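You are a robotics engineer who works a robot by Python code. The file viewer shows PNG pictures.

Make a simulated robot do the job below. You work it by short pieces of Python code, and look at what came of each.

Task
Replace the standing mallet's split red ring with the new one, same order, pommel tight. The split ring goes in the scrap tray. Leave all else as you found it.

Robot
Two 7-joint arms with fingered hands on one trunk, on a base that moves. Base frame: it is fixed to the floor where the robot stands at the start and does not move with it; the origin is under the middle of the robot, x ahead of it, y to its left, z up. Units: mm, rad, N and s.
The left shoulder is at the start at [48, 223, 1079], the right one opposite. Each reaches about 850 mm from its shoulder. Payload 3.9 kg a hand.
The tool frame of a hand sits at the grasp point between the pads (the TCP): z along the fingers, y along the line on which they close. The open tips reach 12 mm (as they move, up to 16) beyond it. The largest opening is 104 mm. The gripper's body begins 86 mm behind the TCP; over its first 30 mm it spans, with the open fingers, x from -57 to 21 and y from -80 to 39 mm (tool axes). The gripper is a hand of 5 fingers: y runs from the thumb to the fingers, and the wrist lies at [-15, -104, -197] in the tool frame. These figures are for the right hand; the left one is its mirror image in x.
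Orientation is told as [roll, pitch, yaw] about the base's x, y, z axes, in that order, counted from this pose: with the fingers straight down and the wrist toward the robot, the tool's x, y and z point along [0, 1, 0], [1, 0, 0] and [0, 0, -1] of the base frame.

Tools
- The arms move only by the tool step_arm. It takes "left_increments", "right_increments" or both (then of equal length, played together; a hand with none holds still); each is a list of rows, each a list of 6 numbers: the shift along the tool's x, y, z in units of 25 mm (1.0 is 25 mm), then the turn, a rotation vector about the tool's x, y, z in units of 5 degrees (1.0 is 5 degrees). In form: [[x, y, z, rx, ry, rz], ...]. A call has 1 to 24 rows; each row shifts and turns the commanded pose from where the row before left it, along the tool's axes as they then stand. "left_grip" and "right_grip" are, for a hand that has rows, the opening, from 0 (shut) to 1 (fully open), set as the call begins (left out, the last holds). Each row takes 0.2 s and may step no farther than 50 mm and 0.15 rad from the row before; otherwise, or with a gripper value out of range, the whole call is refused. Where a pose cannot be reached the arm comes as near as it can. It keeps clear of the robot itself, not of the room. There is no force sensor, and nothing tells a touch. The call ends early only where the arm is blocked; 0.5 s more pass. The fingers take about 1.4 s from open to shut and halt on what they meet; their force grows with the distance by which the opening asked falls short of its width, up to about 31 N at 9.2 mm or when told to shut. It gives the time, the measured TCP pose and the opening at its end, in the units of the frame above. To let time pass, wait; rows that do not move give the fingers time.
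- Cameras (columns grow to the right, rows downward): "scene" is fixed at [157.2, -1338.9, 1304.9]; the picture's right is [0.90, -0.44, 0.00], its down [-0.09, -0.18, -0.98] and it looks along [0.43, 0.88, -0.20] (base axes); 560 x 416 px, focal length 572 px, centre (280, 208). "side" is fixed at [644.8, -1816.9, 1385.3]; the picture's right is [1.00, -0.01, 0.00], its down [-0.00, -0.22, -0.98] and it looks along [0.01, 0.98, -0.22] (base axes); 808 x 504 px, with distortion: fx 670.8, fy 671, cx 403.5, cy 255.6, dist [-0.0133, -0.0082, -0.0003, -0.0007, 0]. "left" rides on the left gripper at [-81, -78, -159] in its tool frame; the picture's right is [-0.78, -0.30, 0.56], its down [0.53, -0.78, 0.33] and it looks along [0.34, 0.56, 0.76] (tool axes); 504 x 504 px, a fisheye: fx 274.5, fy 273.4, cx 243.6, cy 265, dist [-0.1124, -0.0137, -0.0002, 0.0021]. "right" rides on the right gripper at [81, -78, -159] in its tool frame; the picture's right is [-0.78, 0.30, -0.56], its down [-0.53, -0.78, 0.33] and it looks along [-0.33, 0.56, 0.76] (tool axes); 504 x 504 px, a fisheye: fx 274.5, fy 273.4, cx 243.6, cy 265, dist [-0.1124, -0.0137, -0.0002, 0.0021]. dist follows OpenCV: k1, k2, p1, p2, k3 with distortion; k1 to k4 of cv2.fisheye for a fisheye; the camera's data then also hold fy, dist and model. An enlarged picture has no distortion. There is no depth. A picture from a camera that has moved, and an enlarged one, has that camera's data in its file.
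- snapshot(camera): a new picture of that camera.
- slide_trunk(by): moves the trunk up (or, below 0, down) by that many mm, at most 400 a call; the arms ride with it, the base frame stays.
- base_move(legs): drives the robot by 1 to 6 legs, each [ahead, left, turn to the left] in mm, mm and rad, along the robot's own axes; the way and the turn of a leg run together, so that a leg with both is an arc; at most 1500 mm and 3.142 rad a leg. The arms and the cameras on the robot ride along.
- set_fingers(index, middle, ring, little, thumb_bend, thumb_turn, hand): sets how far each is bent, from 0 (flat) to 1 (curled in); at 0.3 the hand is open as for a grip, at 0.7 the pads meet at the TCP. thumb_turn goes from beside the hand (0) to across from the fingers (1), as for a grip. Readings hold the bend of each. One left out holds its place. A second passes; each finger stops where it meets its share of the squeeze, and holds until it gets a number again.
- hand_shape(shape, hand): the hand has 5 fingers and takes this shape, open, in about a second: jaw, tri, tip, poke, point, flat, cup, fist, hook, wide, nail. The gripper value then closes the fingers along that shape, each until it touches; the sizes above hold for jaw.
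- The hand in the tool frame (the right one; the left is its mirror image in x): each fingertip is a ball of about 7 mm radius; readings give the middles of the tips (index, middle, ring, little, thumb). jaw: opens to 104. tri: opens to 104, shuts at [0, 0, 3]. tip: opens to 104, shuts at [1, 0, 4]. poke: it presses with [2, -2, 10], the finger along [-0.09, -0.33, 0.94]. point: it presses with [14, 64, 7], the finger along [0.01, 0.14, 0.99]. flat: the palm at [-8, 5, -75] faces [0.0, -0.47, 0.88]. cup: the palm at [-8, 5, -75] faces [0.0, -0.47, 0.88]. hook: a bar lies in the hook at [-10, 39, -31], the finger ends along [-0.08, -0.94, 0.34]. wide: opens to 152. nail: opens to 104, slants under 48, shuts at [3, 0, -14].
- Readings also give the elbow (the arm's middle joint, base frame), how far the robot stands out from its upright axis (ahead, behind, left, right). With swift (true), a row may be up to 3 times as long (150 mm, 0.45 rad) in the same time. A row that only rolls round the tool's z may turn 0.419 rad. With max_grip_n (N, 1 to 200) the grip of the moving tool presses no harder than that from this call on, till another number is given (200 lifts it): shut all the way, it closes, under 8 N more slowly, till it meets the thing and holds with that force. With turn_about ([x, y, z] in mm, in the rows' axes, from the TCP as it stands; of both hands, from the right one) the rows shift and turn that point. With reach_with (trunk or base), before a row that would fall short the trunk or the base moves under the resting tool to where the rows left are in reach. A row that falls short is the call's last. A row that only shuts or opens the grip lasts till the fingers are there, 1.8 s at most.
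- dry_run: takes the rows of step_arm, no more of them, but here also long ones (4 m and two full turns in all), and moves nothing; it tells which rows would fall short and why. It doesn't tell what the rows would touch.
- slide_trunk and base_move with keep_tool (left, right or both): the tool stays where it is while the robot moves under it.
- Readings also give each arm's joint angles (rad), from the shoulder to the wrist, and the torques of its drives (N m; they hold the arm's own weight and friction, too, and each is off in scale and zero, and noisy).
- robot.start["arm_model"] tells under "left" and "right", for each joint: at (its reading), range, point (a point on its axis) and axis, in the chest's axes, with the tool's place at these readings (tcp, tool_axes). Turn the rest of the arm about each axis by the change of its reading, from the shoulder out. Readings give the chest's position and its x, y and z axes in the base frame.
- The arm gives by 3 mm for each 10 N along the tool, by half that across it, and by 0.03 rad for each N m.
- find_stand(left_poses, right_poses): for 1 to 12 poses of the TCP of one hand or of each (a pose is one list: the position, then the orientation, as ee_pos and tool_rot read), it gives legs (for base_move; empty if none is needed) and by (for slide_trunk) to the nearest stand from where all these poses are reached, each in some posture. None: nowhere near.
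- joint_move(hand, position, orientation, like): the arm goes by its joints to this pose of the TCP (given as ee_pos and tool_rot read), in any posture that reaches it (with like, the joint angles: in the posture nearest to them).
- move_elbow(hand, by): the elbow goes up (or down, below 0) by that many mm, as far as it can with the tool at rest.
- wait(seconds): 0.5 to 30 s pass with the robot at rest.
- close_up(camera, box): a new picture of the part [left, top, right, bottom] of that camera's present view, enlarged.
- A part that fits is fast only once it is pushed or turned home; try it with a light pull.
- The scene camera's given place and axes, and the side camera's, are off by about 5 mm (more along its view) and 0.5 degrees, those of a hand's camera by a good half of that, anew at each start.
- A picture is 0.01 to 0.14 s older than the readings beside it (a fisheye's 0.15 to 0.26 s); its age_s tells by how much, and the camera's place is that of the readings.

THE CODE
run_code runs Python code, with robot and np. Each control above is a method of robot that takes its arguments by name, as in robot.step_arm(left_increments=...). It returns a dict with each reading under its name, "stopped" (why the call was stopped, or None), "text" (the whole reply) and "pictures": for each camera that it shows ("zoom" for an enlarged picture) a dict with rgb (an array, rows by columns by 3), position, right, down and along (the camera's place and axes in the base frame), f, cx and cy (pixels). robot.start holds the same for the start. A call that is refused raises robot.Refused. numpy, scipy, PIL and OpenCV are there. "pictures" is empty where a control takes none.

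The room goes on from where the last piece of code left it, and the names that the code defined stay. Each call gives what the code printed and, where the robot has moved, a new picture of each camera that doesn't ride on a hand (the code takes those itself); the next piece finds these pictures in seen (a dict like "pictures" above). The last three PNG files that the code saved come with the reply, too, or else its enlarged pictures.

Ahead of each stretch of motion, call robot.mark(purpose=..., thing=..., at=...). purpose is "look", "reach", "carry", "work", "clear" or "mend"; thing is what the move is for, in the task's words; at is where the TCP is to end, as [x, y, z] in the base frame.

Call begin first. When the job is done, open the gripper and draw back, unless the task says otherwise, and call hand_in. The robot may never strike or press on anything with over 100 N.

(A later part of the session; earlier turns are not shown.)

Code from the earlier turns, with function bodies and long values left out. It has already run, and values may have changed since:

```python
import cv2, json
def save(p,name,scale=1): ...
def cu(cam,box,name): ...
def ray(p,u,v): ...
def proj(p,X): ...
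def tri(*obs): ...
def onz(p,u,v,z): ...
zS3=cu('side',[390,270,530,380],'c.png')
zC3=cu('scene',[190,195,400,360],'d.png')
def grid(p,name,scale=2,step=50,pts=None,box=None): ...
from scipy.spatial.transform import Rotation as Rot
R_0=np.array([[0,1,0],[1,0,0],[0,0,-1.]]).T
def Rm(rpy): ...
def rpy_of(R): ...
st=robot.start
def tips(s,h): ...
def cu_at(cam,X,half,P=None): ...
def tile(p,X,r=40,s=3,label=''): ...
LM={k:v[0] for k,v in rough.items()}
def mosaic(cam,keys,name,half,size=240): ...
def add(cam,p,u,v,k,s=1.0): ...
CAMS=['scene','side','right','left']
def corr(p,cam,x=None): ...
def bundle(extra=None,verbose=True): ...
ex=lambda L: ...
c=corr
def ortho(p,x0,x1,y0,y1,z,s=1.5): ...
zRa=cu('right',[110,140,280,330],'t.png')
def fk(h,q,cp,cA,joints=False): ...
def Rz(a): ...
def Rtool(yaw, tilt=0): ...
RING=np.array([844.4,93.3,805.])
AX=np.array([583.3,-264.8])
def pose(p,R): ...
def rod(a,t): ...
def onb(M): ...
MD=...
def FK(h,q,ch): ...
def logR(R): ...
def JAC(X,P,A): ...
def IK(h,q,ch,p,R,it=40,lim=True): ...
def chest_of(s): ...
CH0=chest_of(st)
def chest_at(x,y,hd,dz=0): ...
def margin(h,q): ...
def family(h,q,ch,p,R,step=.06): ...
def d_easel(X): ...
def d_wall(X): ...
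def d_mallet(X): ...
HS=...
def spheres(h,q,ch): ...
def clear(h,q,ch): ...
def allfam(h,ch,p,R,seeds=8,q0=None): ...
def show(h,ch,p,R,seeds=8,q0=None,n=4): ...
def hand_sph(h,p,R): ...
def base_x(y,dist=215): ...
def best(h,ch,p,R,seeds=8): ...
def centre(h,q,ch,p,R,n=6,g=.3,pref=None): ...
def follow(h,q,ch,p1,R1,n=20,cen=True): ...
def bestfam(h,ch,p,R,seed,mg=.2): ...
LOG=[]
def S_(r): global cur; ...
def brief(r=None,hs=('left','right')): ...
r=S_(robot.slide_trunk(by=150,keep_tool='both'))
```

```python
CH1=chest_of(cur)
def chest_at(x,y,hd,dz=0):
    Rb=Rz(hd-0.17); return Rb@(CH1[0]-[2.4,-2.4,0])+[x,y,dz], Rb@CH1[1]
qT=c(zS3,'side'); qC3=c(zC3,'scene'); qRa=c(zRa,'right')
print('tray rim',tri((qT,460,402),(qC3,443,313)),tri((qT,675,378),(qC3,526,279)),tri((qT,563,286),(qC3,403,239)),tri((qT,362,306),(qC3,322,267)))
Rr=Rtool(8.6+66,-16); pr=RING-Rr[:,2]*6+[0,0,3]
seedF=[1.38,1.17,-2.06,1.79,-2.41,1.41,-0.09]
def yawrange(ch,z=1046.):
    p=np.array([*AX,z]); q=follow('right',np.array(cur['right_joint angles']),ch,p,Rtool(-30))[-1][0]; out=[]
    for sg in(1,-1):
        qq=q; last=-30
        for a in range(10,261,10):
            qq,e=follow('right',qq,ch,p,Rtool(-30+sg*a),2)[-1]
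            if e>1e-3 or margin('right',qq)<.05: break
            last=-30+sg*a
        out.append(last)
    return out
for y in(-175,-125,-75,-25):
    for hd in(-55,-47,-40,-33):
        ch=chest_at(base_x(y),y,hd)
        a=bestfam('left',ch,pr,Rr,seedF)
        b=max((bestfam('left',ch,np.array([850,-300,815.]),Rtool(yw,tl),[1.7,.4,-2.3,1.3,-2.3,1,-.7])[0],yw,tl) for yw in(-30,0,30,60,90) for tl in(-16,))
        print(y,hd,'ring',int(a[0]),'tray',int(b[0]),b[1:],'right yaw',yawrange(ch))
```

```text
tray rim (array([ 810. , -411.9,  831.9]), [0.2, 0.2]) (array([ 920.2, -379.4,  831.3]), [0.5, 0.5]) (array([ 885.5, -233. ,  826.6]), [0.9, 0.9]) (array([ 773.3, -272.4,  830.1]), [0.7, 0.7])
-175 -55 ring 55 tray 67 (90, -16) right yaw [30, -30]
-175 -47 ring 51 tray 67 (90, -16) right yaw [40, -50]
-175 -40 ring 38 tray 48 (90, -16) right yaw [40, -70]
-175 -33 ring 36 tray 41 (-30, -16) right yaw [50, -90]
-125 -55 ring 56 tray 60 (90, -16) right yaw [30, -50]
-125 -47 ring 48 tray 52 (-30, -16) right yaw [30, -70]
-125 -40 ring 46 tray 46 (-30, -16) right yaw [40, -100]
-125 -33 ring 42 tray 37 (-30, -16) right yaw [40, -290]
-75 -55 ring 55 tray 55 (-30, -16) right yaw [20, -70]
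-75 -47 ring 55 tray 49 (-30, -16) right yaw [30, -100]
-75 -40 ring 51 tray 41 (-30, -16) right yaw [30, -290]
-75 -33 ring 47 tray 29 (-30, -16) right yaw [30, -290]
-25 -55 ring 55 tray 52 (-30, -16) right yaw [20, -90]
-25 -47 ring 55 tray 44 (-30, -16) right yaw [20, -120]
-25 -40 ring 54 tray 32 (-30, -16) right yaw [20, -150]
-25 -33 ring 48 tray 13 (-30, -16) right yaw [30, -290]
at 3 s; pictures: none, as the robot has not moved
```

```python
BX,BY,BH=238.,-80.,-40.
ch=chest_at(BX,BY,BH)
q_ring=bestfam('left',ch,pr,Rr,seedF,.35)[1]; print(q_ring.round(2),FK('left',q_ring,ch)[2][[1,3]].round())
def route(h,q,ch,wps,cen=True):
    for nm,p,R in wps:
        o=follow(h,q,ch,np.array(p,float),R,15,cen); q=o[-1][0]
        cl=[clear(h,x[0],ch) for x in o]
        print(nm,'err %.3f'%max(x[1] for x in o),'mg %.2f'%min(margin(h,x[0]) for x in o),q.round(2),'elb',FK(h,q,ch)[2][3].round(),{k:int(min(d[k] for d in cl)) for k in cl[0]})
    return q
RmL=Rtool(10,-16)
W=[('up',pr+[-15,0,300],Rr),('wait',[750,-20,1170],Rtool(10,-16)),('over',[*AX,1090],RmL),('split',[*AX,978],RmL),('over',[*AX,1090],RmL),('overtray',[800,-340,1080],Rtool(-20,-16)),('tray',[840,-330,815],Rtool(-20,-16)),('overtray',[820,-300,1100],Rtool(0,-16)),('up',pr+[-15,0,300],Rr),('ring',pr,Rr)]
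route('left',q_ring,ch,W)
print('no centring'); route('left',q_ring,ch,W,False)
```

```text
[ 1.44  1.18 -2.21  1.74 -2.3   1.38 -0.14] [[ 390.   87. 1236.]
 [ 686.  224. 1205.]]
up err 0.000 mg -0.00 [ 2.59  1.39 -2.47  2.07 -1.96  2.01 -0.58] elb [ 636.  298. 1289.] {'easel': 34, 'wall': 16, 'mallet': 253}
wait err 0.000 mg 0.00 [ 2.15  1.52 -1.66  2.36 -1.89  1.72 -1.44] elb [ 625.  315. 1255.] {'easel': 106, 'wall': 42, 'mallet': 326}
over err 0.000 mg 0.06 [ 2.07  0.38 -1.9   2.23 -1.79  1.67 -0.38] elb [ 669.  -12. 1379.] {'easel': 72, 'wall': 114, 'mallet': 144}
split err 0.000 mg 0.28 [ 1.91  0.26 -2.15  2.21 -2.05  1.54 -0.17] elb [ 668.  -60. 1330.] {'easel': 60, 'wall': 166, 'mallet': 49}
over err 0.000 mg 0.28 [ 2.17  0.34 -1.99  2.23 -1.75  1.56 -0.36] elb [ 653.  -13. 1406.] {'easel': 64, 'wall': 170, 'mallet': 54}
overtray err 0.000 mg 0.30 [ 1.85  0.66 -1.88  1.6  -1.97  1.04 -1.6 ] elb [ 710.   61. 1304.] {'easel': 86, 'wall': 86, 'mallet': 128}
tray err 0.000 mg 0.44 [ 1.26  0.56 -1.81  1.19 -2.42  0.66 -1.51] elb [ 699.   31. 1141.] {'easel': 11, 'wall': 44, 'mallet': 99}
overtray err 0.000 mg 0.44 [ 1.74  0.71 -1.65  1.65 -2.12  1.4  -1.36] elb [ 715.   72. 1277.] {'easel': 11, 'wall': 47, 'mallet': 97}
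up err 0.000 mg -0.00 [ 2.59  1.39 -2.46  2.07 -1.96  2.01 -0.58] elb [ 636.  298. 1289.] {'easel': 80, 'wall': 30, 'mallet': 198}
ring err 0.000 mg 0.02 [ 1.32  1.21 -2.05  1.74 -2.33  1.42 -0.18] elb [ 680.  234. 1194.] {'easel': 34, 'wall': 15, 'mallet': 253}
no centring
up err 0.000 mg 0.00 [ 2.61  1.38 -2.49  2.07 -1.96  2.   -0.58] elb [ 635.  298. 1291.] {'easel': 34, 'wall': 16, 'mallet': 253}
wait err 0.000 mg 0.01 [ 2.81  1.5  -2.34  2.36 -1.87  1.67 -1.43] elb [ 620.  319. 1267.] {'easel': 109, 'wall': 42, 'mallet': 326}
over err 0.000 mg 0.06 [ 2.28  0.29 -2.09  2.23 -1.7   1.44 -0.34] elb [ 631.  -15. 1434.] {'easel': 72, 'wall': 120, 'mallet': 144}
split err 0.000 mg 0.28 [ 2.03  0.17 -2.27  2.21 -1.99  1.4  -0.1 ] elb [ 644.  -75. 1366.] {'easel': 60, 'wall': 194, 'mallet': 49}
over err 0.000 mg 0.28 [ 2.28  0.29 -2.09  2.23 -1.7   1.44 -0.34] elb [ 631.  -15. 1435.] {'easel': 64, 'wall': 194, 'mallet': 54}
overtray err 0.000 mg 0.30 [ 2.08  0.56 -2.24  1.6  -1.82  0.82 -1.51] elb [ 690.   45. 1363.] {'easel': 86, 'wall': 86, 'mallet': 128}
tray err 0.000 mg 0.26 [ 1.49  0.45 -2.29  1.19 -2.35  0.49 -1.17] elb [ 702.   -9. 1198.] {'easel': 10, 'wall': 44, 'mallet': 103}
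overtray err 0.000 mg 0.27 [ 2.12  0.6  -2.2   1.65 -1.87  1.09 -1.21] elb [ 688.   59. 1370.] {'easel': 12, 'wall': 47, 'mallet': 101}
up err 0.000 mg 0.02 [ 2.65  1.37 -2.54  2.07 -1.95  1.99 -0.57] elb [ 634.  298. 1295.] {'easel': 100, 'wall': 30, 'mallet': 198}
ring err 0.000 mg 0.00 [ 1.68  1.07 -2.56  1.74 -2.2   1.26 -0.04] elb [ 700.  194. 1236.] {'easel': 34, 'wall': 15, 'mallet': 254}
at 3 s; pictures: none, as the robot has not moved
```

```python
def armdist(qL,qR,ch):
    A=spheres('left',qL,ch); B=spheres('right',qR,ch)
    X,T,_,_=FK('left',qL,ch); A=np.vstack([A,hand_sph('left',X,T)]); X,T,_,_=FK('right',qR,ch); B=np.vstack([B,hand_sph('right',X,T)])
    return (np.linalg.norm(A[:,None,:3]-B[None,:,:3],axis=2)-A[:,3:]-B[:,3]).min()
qRs=[]; q=follow('right',np.array(cur['right_joint angles']),ch,np.array([*AX,1060.]),Rtool(20))[-1][0]
for a in range(20,-251,-15):
    q=follow('right',q,ch,np.array([*AX,1060.]),Rtool(a),3)[-1][0]; qRs.append(q)
for pw,yw in[((770,-80,1170),-20),((760,-60,1170),-20),((780,-80,1170),0)]:
    qw,e=centre('left',np.array([2.0,.8,-1.8,2.1,-1.9,1.4,-1.4]),ch,np.array(pw,float),Rtool(yw,-16),30)
    print(pw,yw,qw.round(2),FK('left',qw,ch)[2][3].round(),clear('left',qw,ch),min(armdist(qw,q,ch) for q in qRs))
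qw,e=centre('left',np.array([2.0,.8,-1.8,2.1,-1.9,1.4,-1.4]),ch,np.array((765,-70,1170.)),Rtool(-20,-16),30)
Xw,Tw,_,_=FK('left',qw,CH1); print(Xw,np.degrees(rpy_of(Tw)))
q0=np.array(cur['left_joint angles']); X0=np.array(cur['left_ee_pos'])
for f in np.linspace(0,1,11):
    q=q0+(qw-q0)*f; X,T,P,A=FK('left',q,CH1); d=(Xw-X0)/np.linalg.norm(Xw-X0)
    print(round(f,1),X.round(),T[:,2].round(2),int(np.linalg.norm(np.cross(X-X0,d))),{k:int(v) for k,v in clear('left',q,CH1).items()},int(armdist(q,np.array(cur['right_joint angles']),CH1)))
```

```text
(770, -80, 1170) -20 [ 1.93  1.46 -1.51  2.15 -1.76  1.36 -1.99] [ 638.  301. 1256.] {'easel': np.float64(101.46641443134709), 'wall': np.float64(76.78887619433118), 'mallet': np.float64(334.58240773399865)} 74.01014578366411
(760, -60, 1170) -20 [ 1.93  1.53 -1.48  2.2  -1.74  1.37 -2.01] [ 623.  317. 1249.] {'easel': np.float64(109.39343613363536), 'wall': np.float64(83.68832022442686), 'mallet': np.float64(342.9998979697686)} 82.60952974393012
(780, -80, 1170) 0 [ 1.99  1.37 -1.59  2.19 -1.91  1.56 -1.57] [ 654.  279. 1270.] {'easel': np.float64(95.19877316637087), 'wall': np.float64(81.24818415307323), 'mallet': np.float64(318.13840792383616)} 61.82546706990354
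[ 398.64493826  345.19542055 1169.99859208] [-1.60006237e+01  2.45162426e-04  2.01714317e+01]
0.0 [ 502.  -13. 1200.] [-0.  0. -1.] 2 {'easel': 191, 'wall': 349, 'mallet': 363} 176
0.1 [ 575.   15. 1259.] [ 0.42  0.06 -0.91] 97 {'easel': 182, 'wall': 300, 'mallet': 382} 205
0.2 [ 617.   49. 1339.] [ 0.79  0.15 -0.59] 190 {'easel': 188, 'wall': 287, 'mallet': 394} 257
0.3 [ 618.   77. 1421.] [ 0.98  0.19 -0.09] 263 {'easel': 215, 'wall': 296, 'mallet': 419} 332
0.4 [ 583.   89. 1483.] [0.9  0.09 0.43] 307 {'easel': 228, 'wall': 317, 'mallet': 473} 342
0.5 [ 529.   85. 1503.] [ 0.61 -0.2   0.77] 314 {'easel': 233, 'wall': 350, 'mallet': 537} 342
0.6 [ 477.   77. 1473.] [ 0.27 -0.59  0.76] 281 {'easel': 277, 'wall': 353, 'mallet': 554} 331
0.7 [ 443.   87. 1401.] [ 0.05 -0.92  0.4 ] 212 {'easel': 261, 'wall': 385, 'mallet': 571} 342
0.8 [ 430.  134. 1309.] [ 0.02 -0.99 -0.16] 125 {'easel': 246, 'wall': 391, 'mallet': 595} 342
0.9 [ 422.  224. 1224.] [ 0.08 -0.74 -0.67] 46 {'easel': 240, 'wall': 392, 'mallet': 631} 342
1.0 [ 399.  345. 1170.] [ 0.1  -0.26 -0.96] 0 {'easel': 264, 'wall': 404, 'mallet': 638} 342
at 3 s; pictures: none, as the robot has not moved
```

```python
for h in('left','right'):
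    q=np.array(st[h+'_joint angles']); X,T,_,_=FK(h,q,CH0); q2=q.copy()
    for f in np.linspace(0,1,31)[1:]:
        chf=(CH0[0]+(CH1[0]-CH0[0])*f, Rot.from_rotvec(logR(CH1[1]@CH0[1].T)*f).as_matrix()@CH0[1])
        q,e=IK(h,q,chf,X,T); q2,e=centre(h,q2,chf,X,T,2)
    print(h,'minnorm',q.round(2),'\n   centred',q2.round(2),'\n   real   ',cur[h+'_joint angles'])
seedN=[1.2,1.1,-1.8,1.79,0.7,-1.45,2.8]
for y,hd in[(-80,-40),(-40,-36),(0,-30)]:
  chh=chest_at(base_x(y,222),y,hd); print(y,hd,yawrange(chh))
  for psi,tl in[(50,-10),(50,-20),(55,-12),(55,-20),(60,-14),(60,-22)]:
    R=Rtool(8.6+psi,tl); p=RING-R[:,2]*6+[0,0,3]
    print('  ',psi,tl,[(int(b[0]),None if b[1] is None else b[1][6].round(2)) for b in (bestfam('left',chh,p,R,seedN,m) for m in(.1,.2,.3,.4))])
```

```text
left minnorm [ 1.73  0.23 -1.25  1.57  1.08 -1.75  1.23] 
   centred [ 2.06  0.26 -1.68  1.57  1.4  -1.42  1.34] 
   real    [1.728, 0.225, -1.251, 1.574, 1.082, -1.749, 1.225]
right minnorm [ 2.12  1.44 -1.43  2.21 -1.56  1.61 -2.38] 
   centred [ 2.06  1.44 -1.37  2.21 -1.56  1.62 -2.38] 
   real    [2.089, 1.445, -1.393, 2.204, -1.557, 1.618, -2.382]
-80 -40 [30, -130]
   50 -10 [(51, np.float64(2.78)), (50, np.float64(2.74)), (48, np.float64(2.69)), (42, np.float64(2.59))]
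   50 -20 [(29, np.float64(2.9)), (25, np.float64(2.79)), (18, np.float64(2.7)), (7, np.float64(2.6))]
   55 -12 [(50, np.float64(2.87)), (48, np.float64(2.8)), (42, np.float64(2.69)), (32, np.float64(2.59))]
   55 -20 [(30, np.float64(2.89)), (23, np.float64(2.79)), (13, np.float64(2.69)), (-3, np.float64(2.59))]
   60 -14 [(47, np.float64(2.89)), (42, np.float64(2.8)), (33, np.float64(2.69)), (10, np.float64(2.6))]
   60 -22 [(24, np.float64(2.9)), (14, np.float64(2.8)), (-3, np.float64(2.68)), (-21, np.float64(2.6))]
-40 -36 [30, -290]
   50 -10 [(51, np.float64(2.78)), (50, np.float64(2.74)), (49, np.float64(2.69)), (44, np.float64(2.6))]
   50 -20 [(31, np.float64(2.9)), (28, np.float64(2.8)), (20, np.float64(2.69)), (9, np.float64(2.59))]
   55 -12 [(50, np.float64(2.87)), (48, np.float64(2.79)), (43, np.float64(2.69)), (35, np.float64(2.6))]
   55 -20 [(31, np.float64(2.89)), (27, np.float64(2.79)), (17, np.float64(2.7)), (1, np.float64(2.59))]
   60 -14 [(48, np.float64(2.9)), (43, np.float64(2.79)), (33, np.float64(2.69)), (-999, None)]
   60 -22 [(26, np.float64(2.9)), (15, np.float64(2.78)), (2, np.float64(2.7)), (-46, np.float64(1.76))]
0 -30 [20, -290]
   50 -10 [(47, np.float64(2.75)), (46, np.float64(2.71)), (46, np.float64(2.67)), (42, np.float64(2.6))]
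   50 -20 [(29, np.float64(2.9)), (27, np.float64(2.8)), (20, np.float64(2.68)), (9, np.float64(2.59))]
   55 -12 [(45, np.float64(2.83)), (45, np.float64(2.8)), (41, np.float64(2.68)), (32, np.float64(2.58))]
   55 -20 [(30, np.float64(2.89)), (25, np.float64(2.78)), (16, np.float64(2.69)), (1, np.float64(2.59))]
   60 -14 [(44, np.float64(2.9)), (40, np.float64(2.79)), (33, np.float64(2.69)), (-46, np.float64(1.54))]
   60 -22 [(24, np.float64(2.89)), (16, np.float64(2.8)), (2, np.float64(2.7)), (-46, np.float64(1.8))]
at 3 s; pictures: none, as the robot has not moved
```

```python
def route(h,q,ch,wps,verbose=True):
    for nm,p,R in wps:
        o=follow(h,q,ch,np.array(p,float),R,20,False); q=o[-1][0]
        cl=[clear(h,x[0],ch) for x in o]
        if verbose: print('%-9s'%nm,'err %.3f'%max(x[1] for x in o),'mg %.2f'%min(margin(h,x[0]) for x in o),q.round(2),'elb',FK(h,q,ch)[2][3].round(),{k:int(min(d[k] for d in cl)) for k in cl[0]})
    return q
Rr=Rtool(8.6+57,-13); pr=RING-Rr[:,2]*6+[0,0,3]
for y,hd in[(-75,-38),(-45,-38)]:
    ch=chest_at(base_x(y,222),y,hd); print('====',y,hd, FK('left',cur['left_joint angles'],ch)[0].round(),FK('right',cur['right_joint angles'],ch)[0].round())
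    RmL=Rtool(-15,-13)
    W=[('wait',[765,-70,1170],Rtool(-25,-13)),('over',[*AX,1090],RmL),('split',[*AX,978],RmL),('over',[*AX,1090],RmL),('overtray',[800,-340,1060],Rtool(-30,-13)),('tray',[840,-330,815],Rtool(-30,-13)),('overtray',[830,-290,1100],Rtool(0,-13)),('up',pr+[-25,0,300],Rtool(40,-13)),('mid',pr+[-15,0,120],Rr),('ring',pr,Rr)]
    route('left',np.array(cur['left_joint angles']),ch,W)
    W=[('over',[*AX,1100],Rtool(-120)),('pom',[*AX,1046],Rtool(-200))]+[('y%d'%a,[*AX,1046],Rtool(a)) for a in(-150,-100,-50,0,30,-50,-130,-200)]+[('y',[*AX,1046],Rtool(a)) for a in(-100,0)]+[('up',[*AX,1100],Rtool(0)),('side',[590,-450,1050],Rtool(-20)),('table',[600,-450,815],Rtool(-20))]
    route('right',np.array(cur['right_joint angles']),ch,W)
```

```text
==== -75 -38 [ 622. -392. 1200.] [ 297. -550. 1223.]
wait      err 0.000 mg 0.24 [ 1.43  1.38 -0.97  2.12  1.37 -1.44  1.02] elb [ 640.  299. 1236.] {'easel': 64, 'wall': 77, 'mallet': 242}
over      err 0.000 mg 0.06 [ 1.44  0.52 -1.27  2.27  0.93 -1.94  2.  ] elb [ 701.   30. 1203.] {'easel': 51, 'wall': 88, 'mallet': 144}
split     err 0.000 mg 0.07 [ 1.25  0.55 -1.5   2.25  0.61 -1.78  2.05] elb [ 693.   50. 1144.] {'easel': 21, 'wall': 131, 'mallet': 47}
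over      err 0.000 mg 0.06 [ 1.44  0.52 -1.27  2.27  0.93 -1.94  2.  ] elb [ 701.   30. 1203.] {'easel': 23, 'wall': 131, 'mallet': 52}
overtray  err 0.000 mg 0.11 [ 1.41  0.61 -1.27  1.5   0.97 -1.24  1.11] elb [ 705.   60. 1195.] {'easel': 47, 'wall': 80, 'mallet': 126}
tray      err 0.000 mg 0.79 [ 1.06  0.49 -1.39  1.07  0.78 -0.71  1.05] elb [ 672.   43. 1092.] {'easel': -24, 'wall': 39, 'mallet': 109}
overtray  err 0.000 mg 0.39 [ 1.45  0.61 -1.21  1.55  0.81 -1.62  1.54] elb [ 707.   60. 1207.] {'easel': -17, 'wall': 40, 'mallet': 106}
up        err 0.000 mg 0.16 [ 1.32  1.6  -1.07  2.18  1.02 -1.78  1.9 ] elb [ 592.  349. 1243.] {'easel': 50, 'wall': 31, 'mallet': 208}
mid       err 0.000 mg 0.23 [ 1.03  1.37 -1.34  2.    0.79 -1.73  2.55] elb [ 636.  301. 1197.] {'easel': 40, 'wall': 30, 'mallet': 261}
ring      err 0.000 mg 0.29 [ 0.87  1.21 -1.45  1.73  0.65 -1.49  2.65] elb [ 648.  269. 1151.] {'easel': 29, 'wall': 16, 'mallet': 258}
over      err 0.000 mg 0.00 [ 1.94 -0.23 -1.8   1.29 -1.32  2.01 -0.3 ] elb [ 396. -363. 1345.] {'easel': 119, 'wall': 202, 'mallet': 157}
pom       err 0.000 mg 0.00 [ 1.79 -0.2  -1.95  0.93 -0.71  1.86  0.75] elb [ 403. -380. 1295.] {'easel': 104, 'wall': 194, 'mallet': 105}
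y-150     err 0.000 mg 0.04 [ 1.86 -0.3  -1.97  1.07 -1.05  1.95  0.06] elb [ 411. -347. 1314.] {'easel': 91, 'wall': 194, 'mallet': 105}
y-100     err 0.000 mg 0.06 [ 1.98 -0.22 -1.95  1.49 -1.42  1.75 -0.48] elb [ 392. -365. 1352.] {'easel': 91, 'wall': 202, 'mallet': 105}
y-50      err 0.000 mg 0.19 [ 2.04 -0.01 -1.95  1.89 -1.82  1.39 -1.02] elb [ 352. -421. 1375.] {'easel': 99, 'wall': 217, 'mallet': 105}
y0        err 0.000 mg 0.41 [ 2.02  0.26 -2.    2.   -1.98  0.84 -1.82] elb [ 296. -488. 1366.] {'easel': 117, 'wall': 300, 'mallet': 105}
y30       err 0.000 mg 0.25 [ 1.97  0.34 -1.99  1.89 -1.54  0.58 -2.75] elb [ 279. -509. 1348.] {'easel': 115, 'wall': 302, 'mallet': 105}
y-50      err 0.000 mg 0.39 [ 2.06 -0.02 -1.97  1.89 -1.8   1.36 -1.01] elb [ 351. -417. 1381.] {'easel': 115, 'wall': 295, 'mallet': 105}
y-130     err 0.000 mg 0.11 [ 1.93 -0.29 -1.98  1.22 -1.17  1.87 -0.18] elb [ 406. -346. 1334.] {'easel': 91, 'wall': 202, 'mallet': 105}
y-200     err 0.000 mg 0.06 [ 1.8  -0.21 -1.98  0.93 -0.68  1.84  0.73] elb [ 403. -378. 1300.] {'easel': 91, 'wall': 194, 'mallet': 105}
y         err 0.000 mg 0.06 [ 1.99 -0.23 -1.96  1.49 -1.4   1.73 -0.49] elb [ 392. -362. 1357.] {'easel': 91, 'wall': 194, 'mallet': 105}
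y         err 0.000 mg 0.19 [ 2.04  0.25 -2.02  2.   -1.98  0.82 -1.81] elb [ 296. -485. 1371.] {'easel': 100, 'wall': 219, 'mallet': 105}
up        err 0.000 mg 0.51 [ 2.14  0.28 -1.95  1.98 -1.78  0.85 -1.94] elb [ 277. -481. 1400.] {'easel': 118, 'wall': 309, 'mallet': 108}
side      err 0.000 mg 0.43 [ 2.04  0.52 -2.14  1.82 -1.88  0.81 -1.97] elb [ 225. -535. 1357.] {'easel': 151, 'wall': 310, 'mallet': 150}
table     err 0.000 mg 0.36 [ 1.5   0.39 -2.2   1.53 -2.5   0.65 -1.63] elb [ 281. -529. 1199.] {'easel': 153, 'wall': 319, 'mallet': 43}
==== -45 -38 [ 617. -362. 1200.] [ 293. -520. 1223.]
wait      err 0.000 mg 0.25 [ 1.45  1.28 -0.99  2.08  1.32 -1.47  1.06] elb [ 656.  300. 1233.] {'easel': 65, 'wall': 77, 'mallet': 243}
over      err 0.000 mg 0.09 [ 1.45  0.45 -1.29  2.16  0.9  -1.92  1.96] elb [ 692.   39. 1204.] {'easel': 49, 'wall': 88, 'mallet': 144}
split     err 0.000 mg 0.10 [ 1.26  0.48 -1.49  2.14  0.62 -1.75  2.02] elb [ 685.   56. 1145.] {'easel': 21, 'wall': 138, 'mallet': 47}
over      err 0.000 mg 0.09 [ 1.45  0.45 -1.29  2.16  0.9  -1.92  1.96] elb [ 692.   39. 1203.] {'easel': 23, 'wall': 138, 'mallet': 52}
overtray  err 0.000 mg 0.13 [ 1.43  0.51 -1.28  1.37  0.96 -1.22  1.08] elb [ 696.   59. 1198.] {'easel': 49, 'wall': 80, 'mallet': 126}
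tray      err 0.000 mg 0.78 [ 1.09  0.38 -1.38  0.91  0.82 -0.69  0.98] elb [ 659.   37. 1093.] {'easel': -34, 'wall': 39, 'mallet': 109}
overtray  err 0.000 mg 0.42 [ 1.47  0.52 -1.24  1.43  0.8  -1.59  1.53] elb [ 698.   61. 1212.] {'easel': -26, 'wall': 40, 'mallet': 106}
up        err 0.000 mg 0.12 [ 1.34  1.49 -1.08  2.16  1.   -1.85  1.94] elb [ 614.  354. 1235.] {'easel': 51, 'wall': 31, 'mallet': 208}
mid       err 0.000 mg 0.16 [ 1.04  1.28 -1.31  1.96  0.78 -1.79  2.56] elb [ 646.  308. 1183.] {'easel': 40, 'wall': 30, 'mallet': 261}
ring      err 0.000 mg 0.23 [ 0.88  1.13 -1.42  1.69  0.64 -1.55  2.64] elb [ 652.  278. 1137.] {'easel': 29, 'wall': 16, 'mallet': 258}
over      err 0.000 mg 0.00 [ 1.93 -0.17 -1.81  1.29 -1.36  2.01 -0.36] elb [ 386. -351. 1342.] {'easel': 119, 'wall': 202, 'mallet': 157}
pom       err 0.000 mg 0.00 [ 1.78 -0.18 -1.98  0.87 -0.73  1.89  0.67] elb [ 396. -357. 1294.] {'easel': 104, 'wall': 195, 'mallet': 105}
y-150     err 0.000 mg 0.04 [ 1.86 -0.26 -2.    1.05 -1.07  1.94 -0.01] elb [ 402. -329. 1316.] {'easel': 91, 'wall': 195, 'mallet': 105}
y-100     err 0.000 mg 0.07 [ 1.98 -0.17 -1.98  1.5  -1.44  1.71 -0.54] elb [ 380. -351. 1356.] {'easel': 91, 'wall': 202, 'mallet': 105}
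y-50      err 0.000 mg 0.24 [ 2.05  0.05 -1.99  1.88 -1.83  1.34 -1.07] elb [ 335. -407. 1378.] {'easel': 99, 'wall': 217, 'mallet': 105}
y0        err 0.000 mg 0.47 [ 2.03  0.32 -2.04  1.97 -1.94  0.78 -1.91] elb [ 277. -469. 1367.] {'easel': 117, 'wall': 300, 'mallet': 105}
y30       err 0.000 mg 0.09 [ 1.95  0.4  -1.99  1.85 -1.45  0.59 -2.91] elb [ 262. -491. 1340.] {'easel': 115, 'wall': 302, 'mallet': 105}
y-50      err 0.000 mg 0.25 [ 2.08  0.04 -2.02  1.88 -1.81  1.31 -1.06] elb [ 334. -401. 1385.] {'easel': 115, 'wall': 295, 'mallet': 105}
y-130     err 0.000 mg 0.15 [ 1.94 -0.25 -2.03  1.22 -1.18  1.85 -0.24] elb [ 396. -329. 1338.] {'easel': 91, 'wall': 202, 'mallet': 105}
y-200     err 0.000 mg 0.06 [ 1.8  -0.19 -2.02  0.87 -0.69  1.88  0.66] elb [ 396. -354. 1299.] {'easel': 91, 'wall': 195, 'mallet': 105}
y         err 0.000 mg 0.05 [ 2.01 -0.18 -2.01  1.5  -1.41  1.68 -0.54] elb [ 379. -346. 1362.] {'easel': 91, 'wall': 195, 'mallet': 105}
y         err 0.000 mg 0.24 [ 2.05  0.3  -2.07  1.97 -1.94  0.75 -1.9 ] elb [ 277. -465. 1374.] {'easel': 100, 'wall': 219, 'mallet': 105}
up        err 0.000 mg 0.50 [ 2.16  0.33 -2.01  1.95 -1.73  0.79 -2.04] elb [ 259. -460. 1402.] {'easel': 118, 'wall': 309, 'mallet': 108}
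side      err 0.000 mg 0.38 [ 2.05  0.53 -2.18  1.75 -1.81  0.74 -2.08] elb [ 216. -507. 1358.] {'easel': 151, 'wall': 310, 'mallet': 150}
table     err 0.000 mg 0.33 [ 1.51  0.4  -2.22  1.45 -2.43  0.57 -1.71] elb [ 272. -502. 1202.] {'easel': 153, 'wall': 319, 'mallet': 43}
at 3 s; pictures: none, as the robot has not moved
```

```python
def arc(x,y,hd):
    x0,y0,h0=cur['robot x, y, heading']; th=np.radians(hd)-h0
    d=Rz(-np.degrees(h0))[:2,:2]@np.array([x-x0,y-y0])
    V=np.array([[np.sin(th),np.cos(th)-1],[1-np.cos(th),np.sin(th)]])/th
    a=np.linalg.solve(V,d); return [float(a[0]),float(a[1]),float(th)]
leg=arc(238,-82,-40); print(leg)
r=S_(robot.base_move(legs=[leg])); brief(); print(r['stands out'])
```

```text
[253.79126570538048, 5.519851151793842, -0.7011317007977318]
stopped None t 5.8 chest [217.3, -66.6, 1236.0] base [240.8, -82.5, -0.709]
left [612.6, -419.9, 1198.5] [  0.1   0.2 -40.3] w 103.6 q [1.73, 0.223, -1.25, 1.571, 1.082, -1.751, 1.225] elb [670.2, -85.8, 1293.9]
right [282.0, -564.7, 1222.3] [  0.1   0.2 -40.3] w 103.2 q [2.091, 1.443, -1.395, 2.204, -1.557, 1.618, -2.382] elb [-67.7, -537.5, 1270.7]
[581.0, 333.0, 343.0, 616.0]
at 6 s; pictures: scene, side
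```

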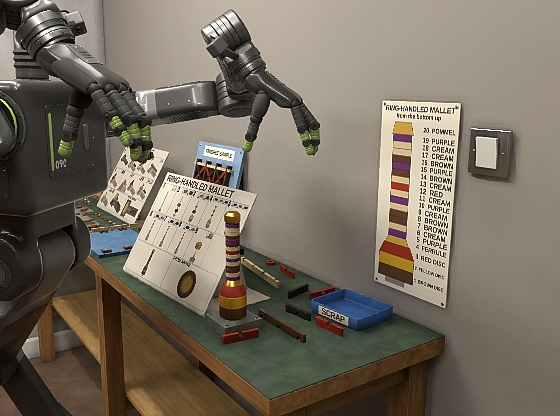

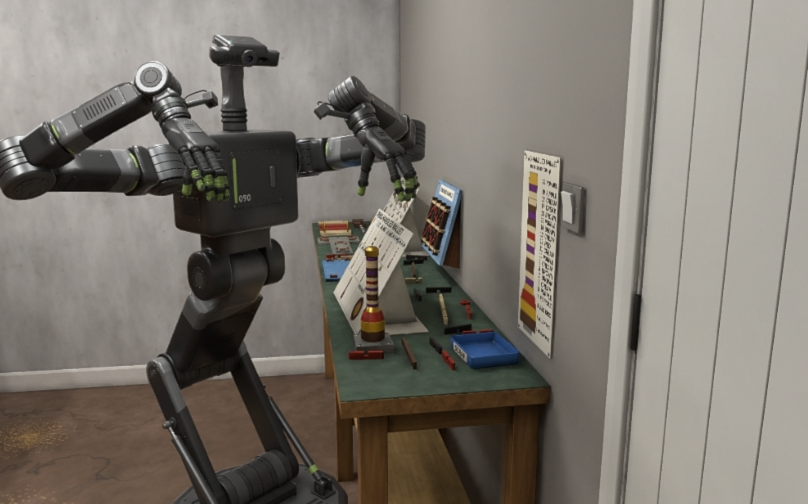

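```python
def snap(cam): return robot.snapshot(camera=cam)['pictures'][cam]
def snapall():
    global PN
    PN={k:snap(k) for k in CAMS}; return PN
snapall()
LM['pomtop']=np.array([*AX,1052.])
allp=np.array(list(LM.values()))
grid(PN['left'],'a.png',2,0,proj(c(PN['left'],'left'),allp)); grid(PN['right'],'b.png',2,0,proj(c(PN['right'],'right'),allp))
z=cu('scene',[225,110,335,190],'t.png'); grid(z,'c.png',1.5,0,proj(c(z,'scene'),tips(cur,'left')))
```

```text
at 6 s; pictures: b.png, t.png, c.png
```

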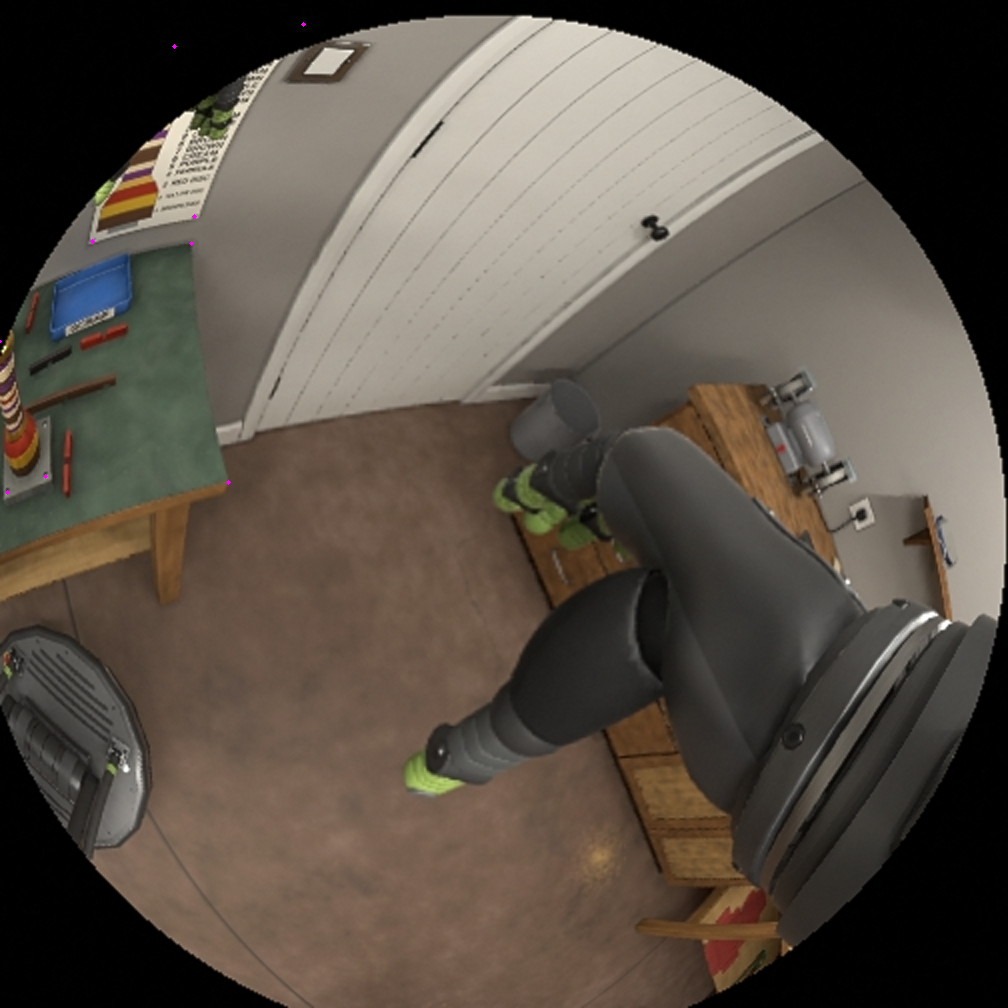

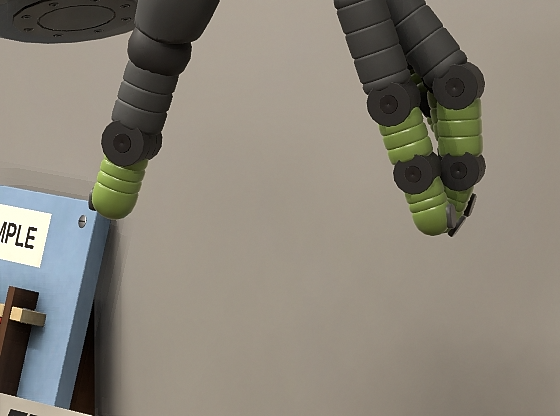

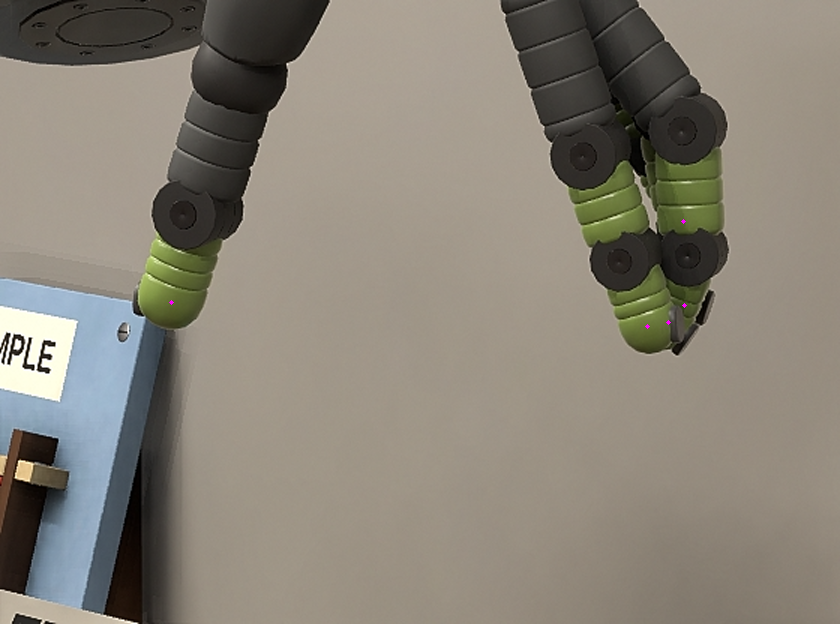

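```python
def cyl_hit(p,u,v,r,ax=None):
    ax=AX if ax is None else ax
    o,d=ray(p,u,v); a=d[:2]@d[:2]; oc=o[:2]-ax; b=oc@d[:2]; cc=oc@oc-r*r
    t=(-b-np.sqrt(max(0,b*b-a*cc)))/a; return o+d*t
def circ(cx,cy,z,r,n=48):
    a=np.linspace(0,2*np.pi,n,endpoint=False); return np.c_[cx+r*np.cos(a),cy+r*np.sin(a),np.full(n,z)]
zm=cu('scene',[200,203,265,273],'t.png'); zs=cu('side',[330,240,415,300],'t.png')
for nm,z in(('scene',zm),('side',zs)):
    q=c(z,nm); im=z['rgb'].astype(float)
    zz=np.arange(905,1050,.25); o=q['position']; dd=(o[:2]-AX)/np.linalg.norm(o[:2]-AX); 
    dd=Rz(-20)[:2,:2]@dd
    uv=proj(q,np.c_[np.tile(AX+15*dd,(len(zz),1)),zz]); ok=(uv[:,1]<im.shape[0]-2)
    col=cv2.remap(im.astype(np.float32),uv[ok,0:1].astype(np.float32),uv[ok,1:2].astype(np.float32),cv2.INTER_LINEAR)[:,0]
    g=np.linalg.norm(np.gradient(cv2.GaussianBlur(col,(1,5),1.0),axis=0),axis=1); z_=zz[ok]
    print(nm,[float(z_[i]) for i in range(3,len(g)-3) if g[i]==g[max(0,i-12):i+12].max() and g[i]>3])
P_=np.vstack([circ(*AX,z,r) for z,r in[(1052,11),(1045,17),(1034,17),(1029,15),(973,15)]])
grid(zm,'a.png',2,0,proj(c(zm,'scene'),P_)); grid(zs,'b.png',1.5,0,proj(c(zs,'side'),P_))
```

```text
scene [931.5, 940.75, 948.5, 956.75, 964.5, 973.0, 980.75, 988.0, 997.0, 1005.5, 1013.25, 1021.5, 1029.5, 1047.0]
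side [932.0, 940.5, 948.25, 956.75, 964.25, 972.75, 980.5, 989.25, 996.75, 1005.25, 1013.0, 1021.25, 1029.5, 1047.0]
at 6 s; pictures: t.png, a.png, b.png
```

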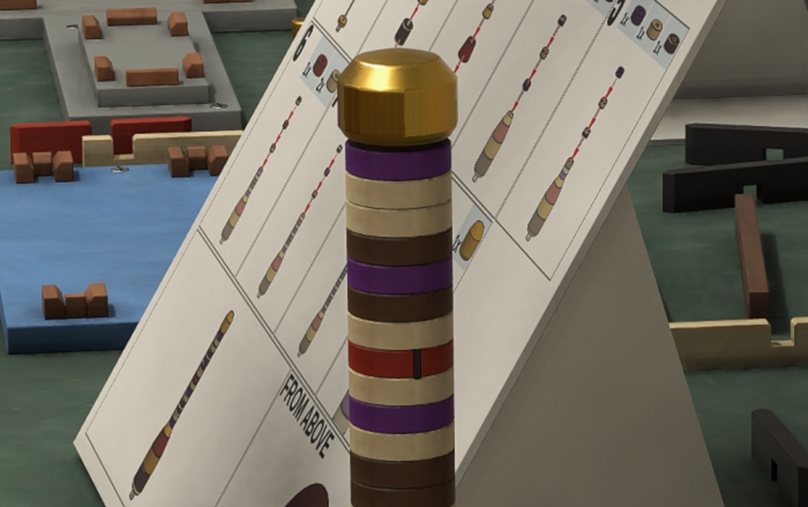

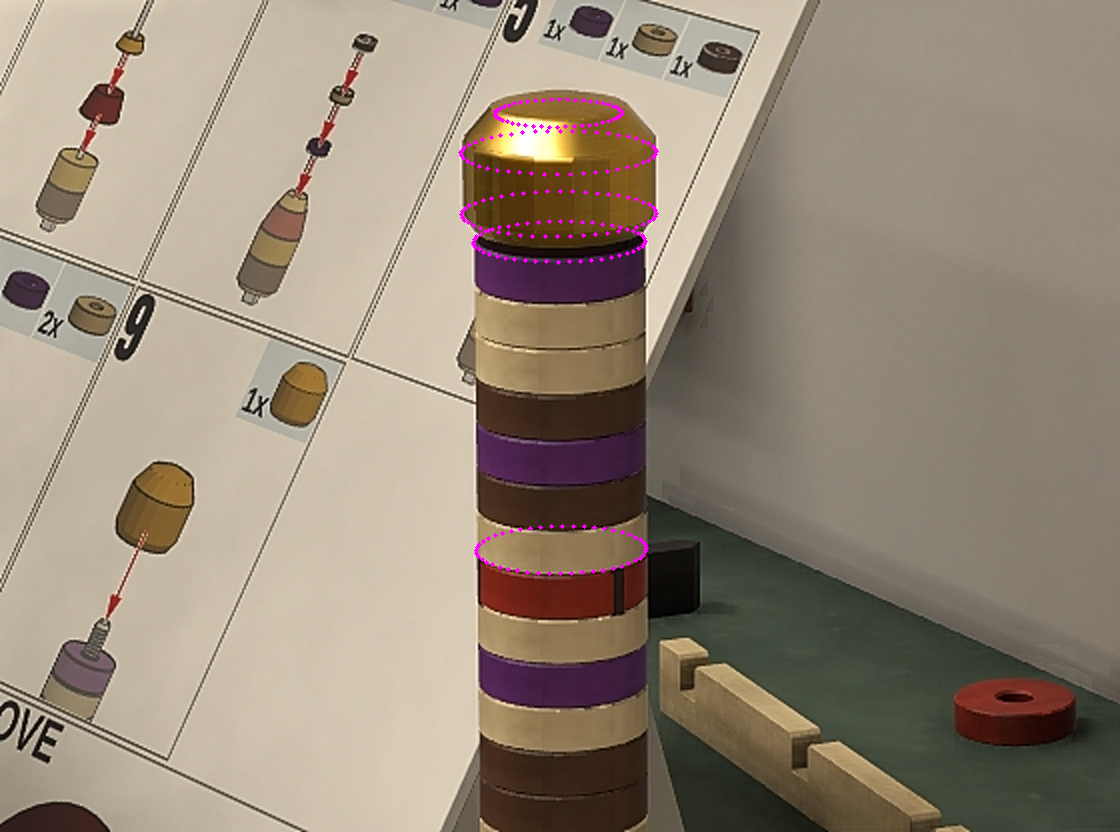

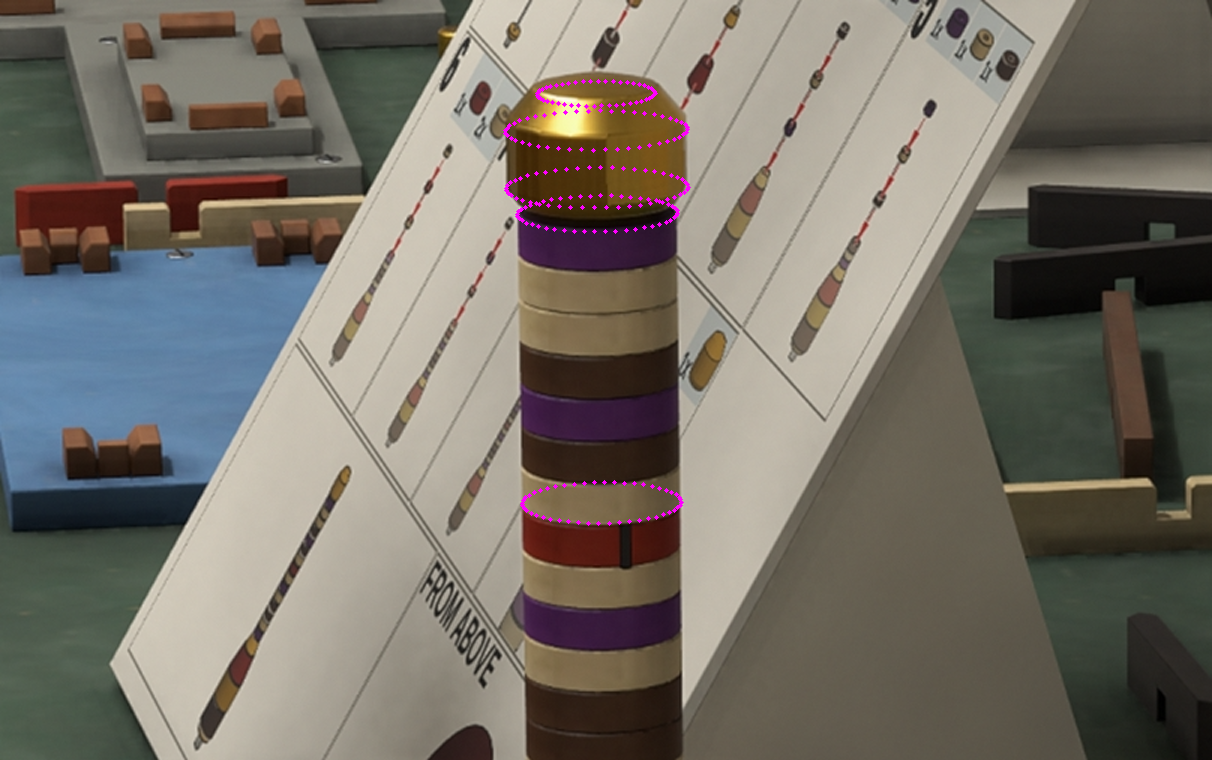

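```python
from scipy.interpolate import PchipInterpolator
def meas(h,s=None):
    s=s or cur; return np.array(s[h+'_ee_pos'],float),Rm(s[h+'_tool_rot'])
CMD={h:meas(h) for h in('left','right')}
def rows_from(p,R,poses):
    rows=[]
    for p1,R1 in poses:
        rows.append([float(x) for x in np.r_[R.T@(p1-p)/25,np.degrees(logR(R.T@R1))/5]]); p,R=p1,R1
    return rows
def ease(n,a=.25):
    t=(np.arange(n)+.5)/n; v=np.minimum(1,np.minimum(t,1-t)/a) if a>0 else np.ones(n); v=np.sin(v*np.pi/2); return np.cumsum(v)/v.sum()
def ypt(R):
    # yaw, tilt of R = Rz(yaw) R_0 Ry(tilt) Rx(pitch)
    y,t,pp=Rot.from_matrix(R_0.T@R).as_euler('ZYX',degrees=True); return -y,t,pp
def Rt(yaw,tilt=0,pitch=0): return Rtool(yaw,tilt)@Rot.from_euler('x',pitch,degrees=True).as_matrix()
def path(h,wps,n,a=.25,yaw0=None):
    # wps: (x,y,z,yaw,tilt[,pitch]); yaw is unwrapped from the first waypoint
    p,R=CMD[h]; y,t,pp=ypt(R)
    ref=wps[0][3] if yaw0 is None else yaw0; y+=360*round((ref-y)/360)
    W=np.array([[*p,y,t,pp]]+[list(w)+[0]*(6-len(w)) for w in wps],float)
    d=np.maximum(np.linalg.norm(np.diff(W[:,:3],axis=0),axis=1)/50,np.linalg.norm(np.diff(W[:,3:],axis=0),axis=1)/8.5)+1e-6
    s=np.r_[0,np.cumsum(d)]/d.sum(); f=PchipInterpolator(s,W) if len(W)>2 else (lambda u:W[0]+np.outer(u,W[1]-W[0]))
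    return [(w[:3],Rt(*w[3:])) for w in f(ease(n,a))]
def sim(h,poses,q=None):
    ch=chest_of(cur); q=np.array(cur[h+'_joint angles']) if q is None else q; out=[]; p,R=CMD[h]
    for p1,R1 in poses:
        rv=logR(R1@R.T)
        for f in(1/3,2/3,1): q,e=IK(h,q,ch,p+(p1-p)*f,Rot.from_rotvec(rv*f).as_matrix()@R)
        p,R=p1,R1; out.append((q,e))
    return out
def check(left=None,right=None,dry=True):
    ch=chest_of(cur); Q={}; kw={}
    n=len(left or right)
    for h,ps in(('left',left),('right',right)):
        if ps is None: Q[h]=[np.array(cur[h+'_joint angles'])]*n; continue
        o=sim(h,ps); Q[h]=[x[0] for x in o]; cl=[clear(h,q,ch) for q in Q[h]]; rows=np.array(rows_from(*CMD[h],ps)); kw[h+'_increments']=rows.tolist()
        print(h,'err %.3f'%max(x[1] for x in o),'mg %.2f'%min(margin(h,q) for q in Q[h]),Q[h][-1].round(2),'elb',FK(h,Q[h][-1],ch)[2][3].round(),{k:int(min(d[k] for d in cl)) for k in cl[0]},'step %.1f mm %.3f rad'%(np.linalg.norm(rows[:,:3],axis=1).max()*25,np.radians(np.linalg.norm(rows[:,3:],axis=1).max()*5)))
    print('arm distance',int(min(armdist(a,b,ch) for a,b in zip(Q['left'],Q['right']))))
    if dry and n<=24: print(robot.dry_run(**kw)['text'])
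    return Q
def go(left=None,right=None,quiet=False,**kw):
    for h,ps in(('left',left),('right',right)):
        if ps is not None: kw[h+'_increments']=rows_from(*CMD[h],ps)
    r=S_(robot.step_arm(**kw))
    for h,ps in(('left',left),('right',right)):
        if ps is None: continue
        CMD[h]=ps[-1]; p,R=meas(h)
        if not quiet or r['stopped']: print(h,'at',p,np.round(ypt(R),1),'off',(p-CMD[h][0]).round(1),np.degrees(logR(R@CMD[h][1].T)).round(2),'w',r[h+'_grip_width'],'elb',r[h+'_elbow'],'q',r[h+'_joint angles'])
    if r['stopped']: print('STOPPED',r['stopped'],r['text'])
    return r
r=S_(robot.hand_shape(shape='tri',hand='right'))
print(r['right_fingertips'],r['right_bend'],r['right_grip_width'])
PL=path('left',[(690,-260,1200,-32,-6),(765,-60,1190,-25,-13)],24)
PR=path('right',[(450,-480,1190,-95,0),(*AX,1090,-180,0)],24)
check(PL,PR);
```

```text
[[8.2, 58.1, 2.7], [-8.6, 59.0, 4.5], [-24.9, -7.7, -48.9], [-36.6, -9.6, -56.6], [0.2, -59.2, 2.0]] [0.31, 0.3, 0.92, 0.93, 0.3, 0.97] 101.8
left err 0.000 mg 0.22 [ 1.47  1.5  -0.94  2.14  1.46 -1.46  0.98] elb [ 633.  302. 1245.] {'easel': 66, 'wall': 76, 'mallet': 231} step 19.9 mm 0.021 rad
right err 0.000 mg 0.00 [ 1.93 -0.35 -2.01  0.89 -0.7   1.98  0.42] elb [ 405. -349. 1333.] {'easel': 123, 'wall': 195, 'mallet': 147} step 25.6 mm 0.124 rad
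arm distance 48
every row is in reach
left fingertips at the last pose, as now bent (base frame): [[814.0, -88.0, 1190.0], [822.0, -74.0, 1185.0], [831.0, -59.0, 1185.0], [836.0, -40.0, 1200.0], [711.0, -34.0, 1189.0]]
right fingertips at the last pose, as now bent (base frame): [[527.0, -272.0, 1088.0], [526.0, -255.0, 1087.0], [592.0, -239.0, 1141.0], [594.0, -227.0, 1147.0], [644.0, -264.0, 1089.0]]
at 7 s; pictures: scene, side
```

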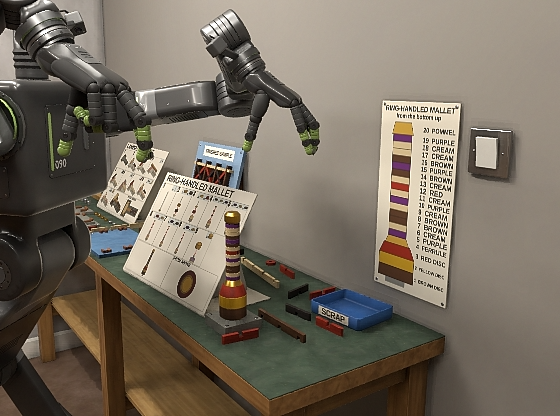

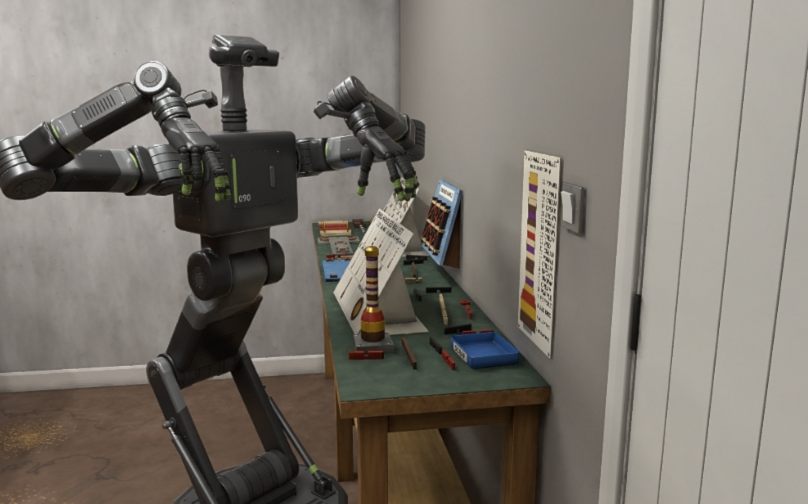

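```python
ch=chest_of(cur)
PR=path('right',[(450,-460,1160,-65,0),(*AX,1085,-100,0)],24)
q=sim('right',PR)[-1][0]; print(q.round(2))
W=[('pom',[*AX,1050],Rtool(-150))]+[('y%d'%a,[*AX,1047],Rtool(a)) for a in(-180,-210,-180,-150,-120,-90,-45,0,30,40,0,-90,-150,-210)]
route('right',q,ch,W);
```

```text
[ 1.85 -0.22 -1.69  1.46 -1.59  2.01 -0.5 ]
pom       err 0.000 mg 0.00 [ 1.81 -0.34 -1.87  1.04 -1.12  2.01  0.09] elb [ 411. -354. 1302.] {'easel': 93, 'wall': 202, 'mallet': 109}
y-180     err 0.000 mg 0.00 [ 1.76 -0.32 -1.88  0.9  -0.91  1.98  0.49] elb [ 411. -365. 1288.] {'easel': 93, 'wall': 193, 'mallet': 106}
y-210     err 0.000 mg 0.03 [ 1.74 -0.2  -1.85  0.94 -0.74  1.81  0.94] elb [ 397. -401. 1284.] {'easel': 97, 'wall': 194, 'mallet': 106}
y-180     err 0.000 mg 0.02 [ 1.76 -0.32 -1.88  0.9  -0.91  1.98  0.49] elb [ 411. -365. 1288.] {'easel': 97, 'wall': 194, 'mallet': 106}
y-150     err 0.000 mg 0.00 [ 1.82 -0.35 -1.89  1.04 -1.11  1.99  0.09] elb [ 412. -353. 1303.] {'easel': 91, 'wall': 193, 'mallet': 106}
y-120     err 0.000 mg 0.02 [ 1.89 -0.31 -1.89  1.29 -1.32  1.9  -0.26] elb [ 404. -360. 1325.] {'easel': 91, 'wall': 202, 'mallet': 106}
y-90      err 0.000 mg 0.09 [ 1.95 -0.23 -1.88  1.56 -1.54  1.74 -0.58] elb [ 388. -382. 1346.] {'easel': 93, 'wall': 203, 'mallet': 106}
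y-45      err 0.000 mg 0.18 [ 1.99 -0.02 -1.9   1.9  -1.88  1.4  -1.09] elb [ 350. -437. 1364.] {'easel': 104, 'wall': 228, 'mallet': 106}
y0        err 0.000 mg 0.39 [ 1.97  0.22 -1.93  1.99 -1.99  0.89 -1.83] elb [ 299. -497. 1354.] {'easel': 117, 'wall': 308, 'mallet': 106}
y30       err 0.000 mg 0.28 [ 1.92  0.3  -1.93  1.89 -1.58  0.63 -2.73] elb [ 282. -518. 1338.] {'easel': 116, 'wall': 302, 'mallet': 106}
y40       err 0.190 mg 0.00 [ 1.54  0.44 -1.49  1.83 -1.69  0.99 -3.  ] elb [ 257. -551. 1228.] {'easel': 116, 'wall': 297, 'mallet': 106}
y0        err 0.000 mg 0.05 [ 1.58  0.29 -1.55  1.99 -2.12  1.26 -2.05] elb [ 300. -524. 1237.] {'easel': 117, 'wall': 305, 'mallet': 106}
y-90      err 0.000 mg 0.00 [ 1.7  -0.18 -1.66  1.56 -1.8   2.01 -0.61] elb [ 395. -407. 1275.] {'easel': 103, 'wall': 225, 'mallet': 106}
y-150     err 0.000 mg 0.00 [ 1.8  -0.34 -1.87  1.04 -1.13  2.01  0.09] elb [ 412. -355. 1299.] {'easel': 91, 'wall': 202, 'mallet': 106}
y-210     err 0.000 mg 0.00 [ 1.74 -0.2  -1.85  0.94 -0.74  1.82  0.94] elb [ 397. -401. 1283.] {'easel': 91, 'wall': 193, 'mallet': 106}
at 7 s; pictures: none, as the robot has not moved
```

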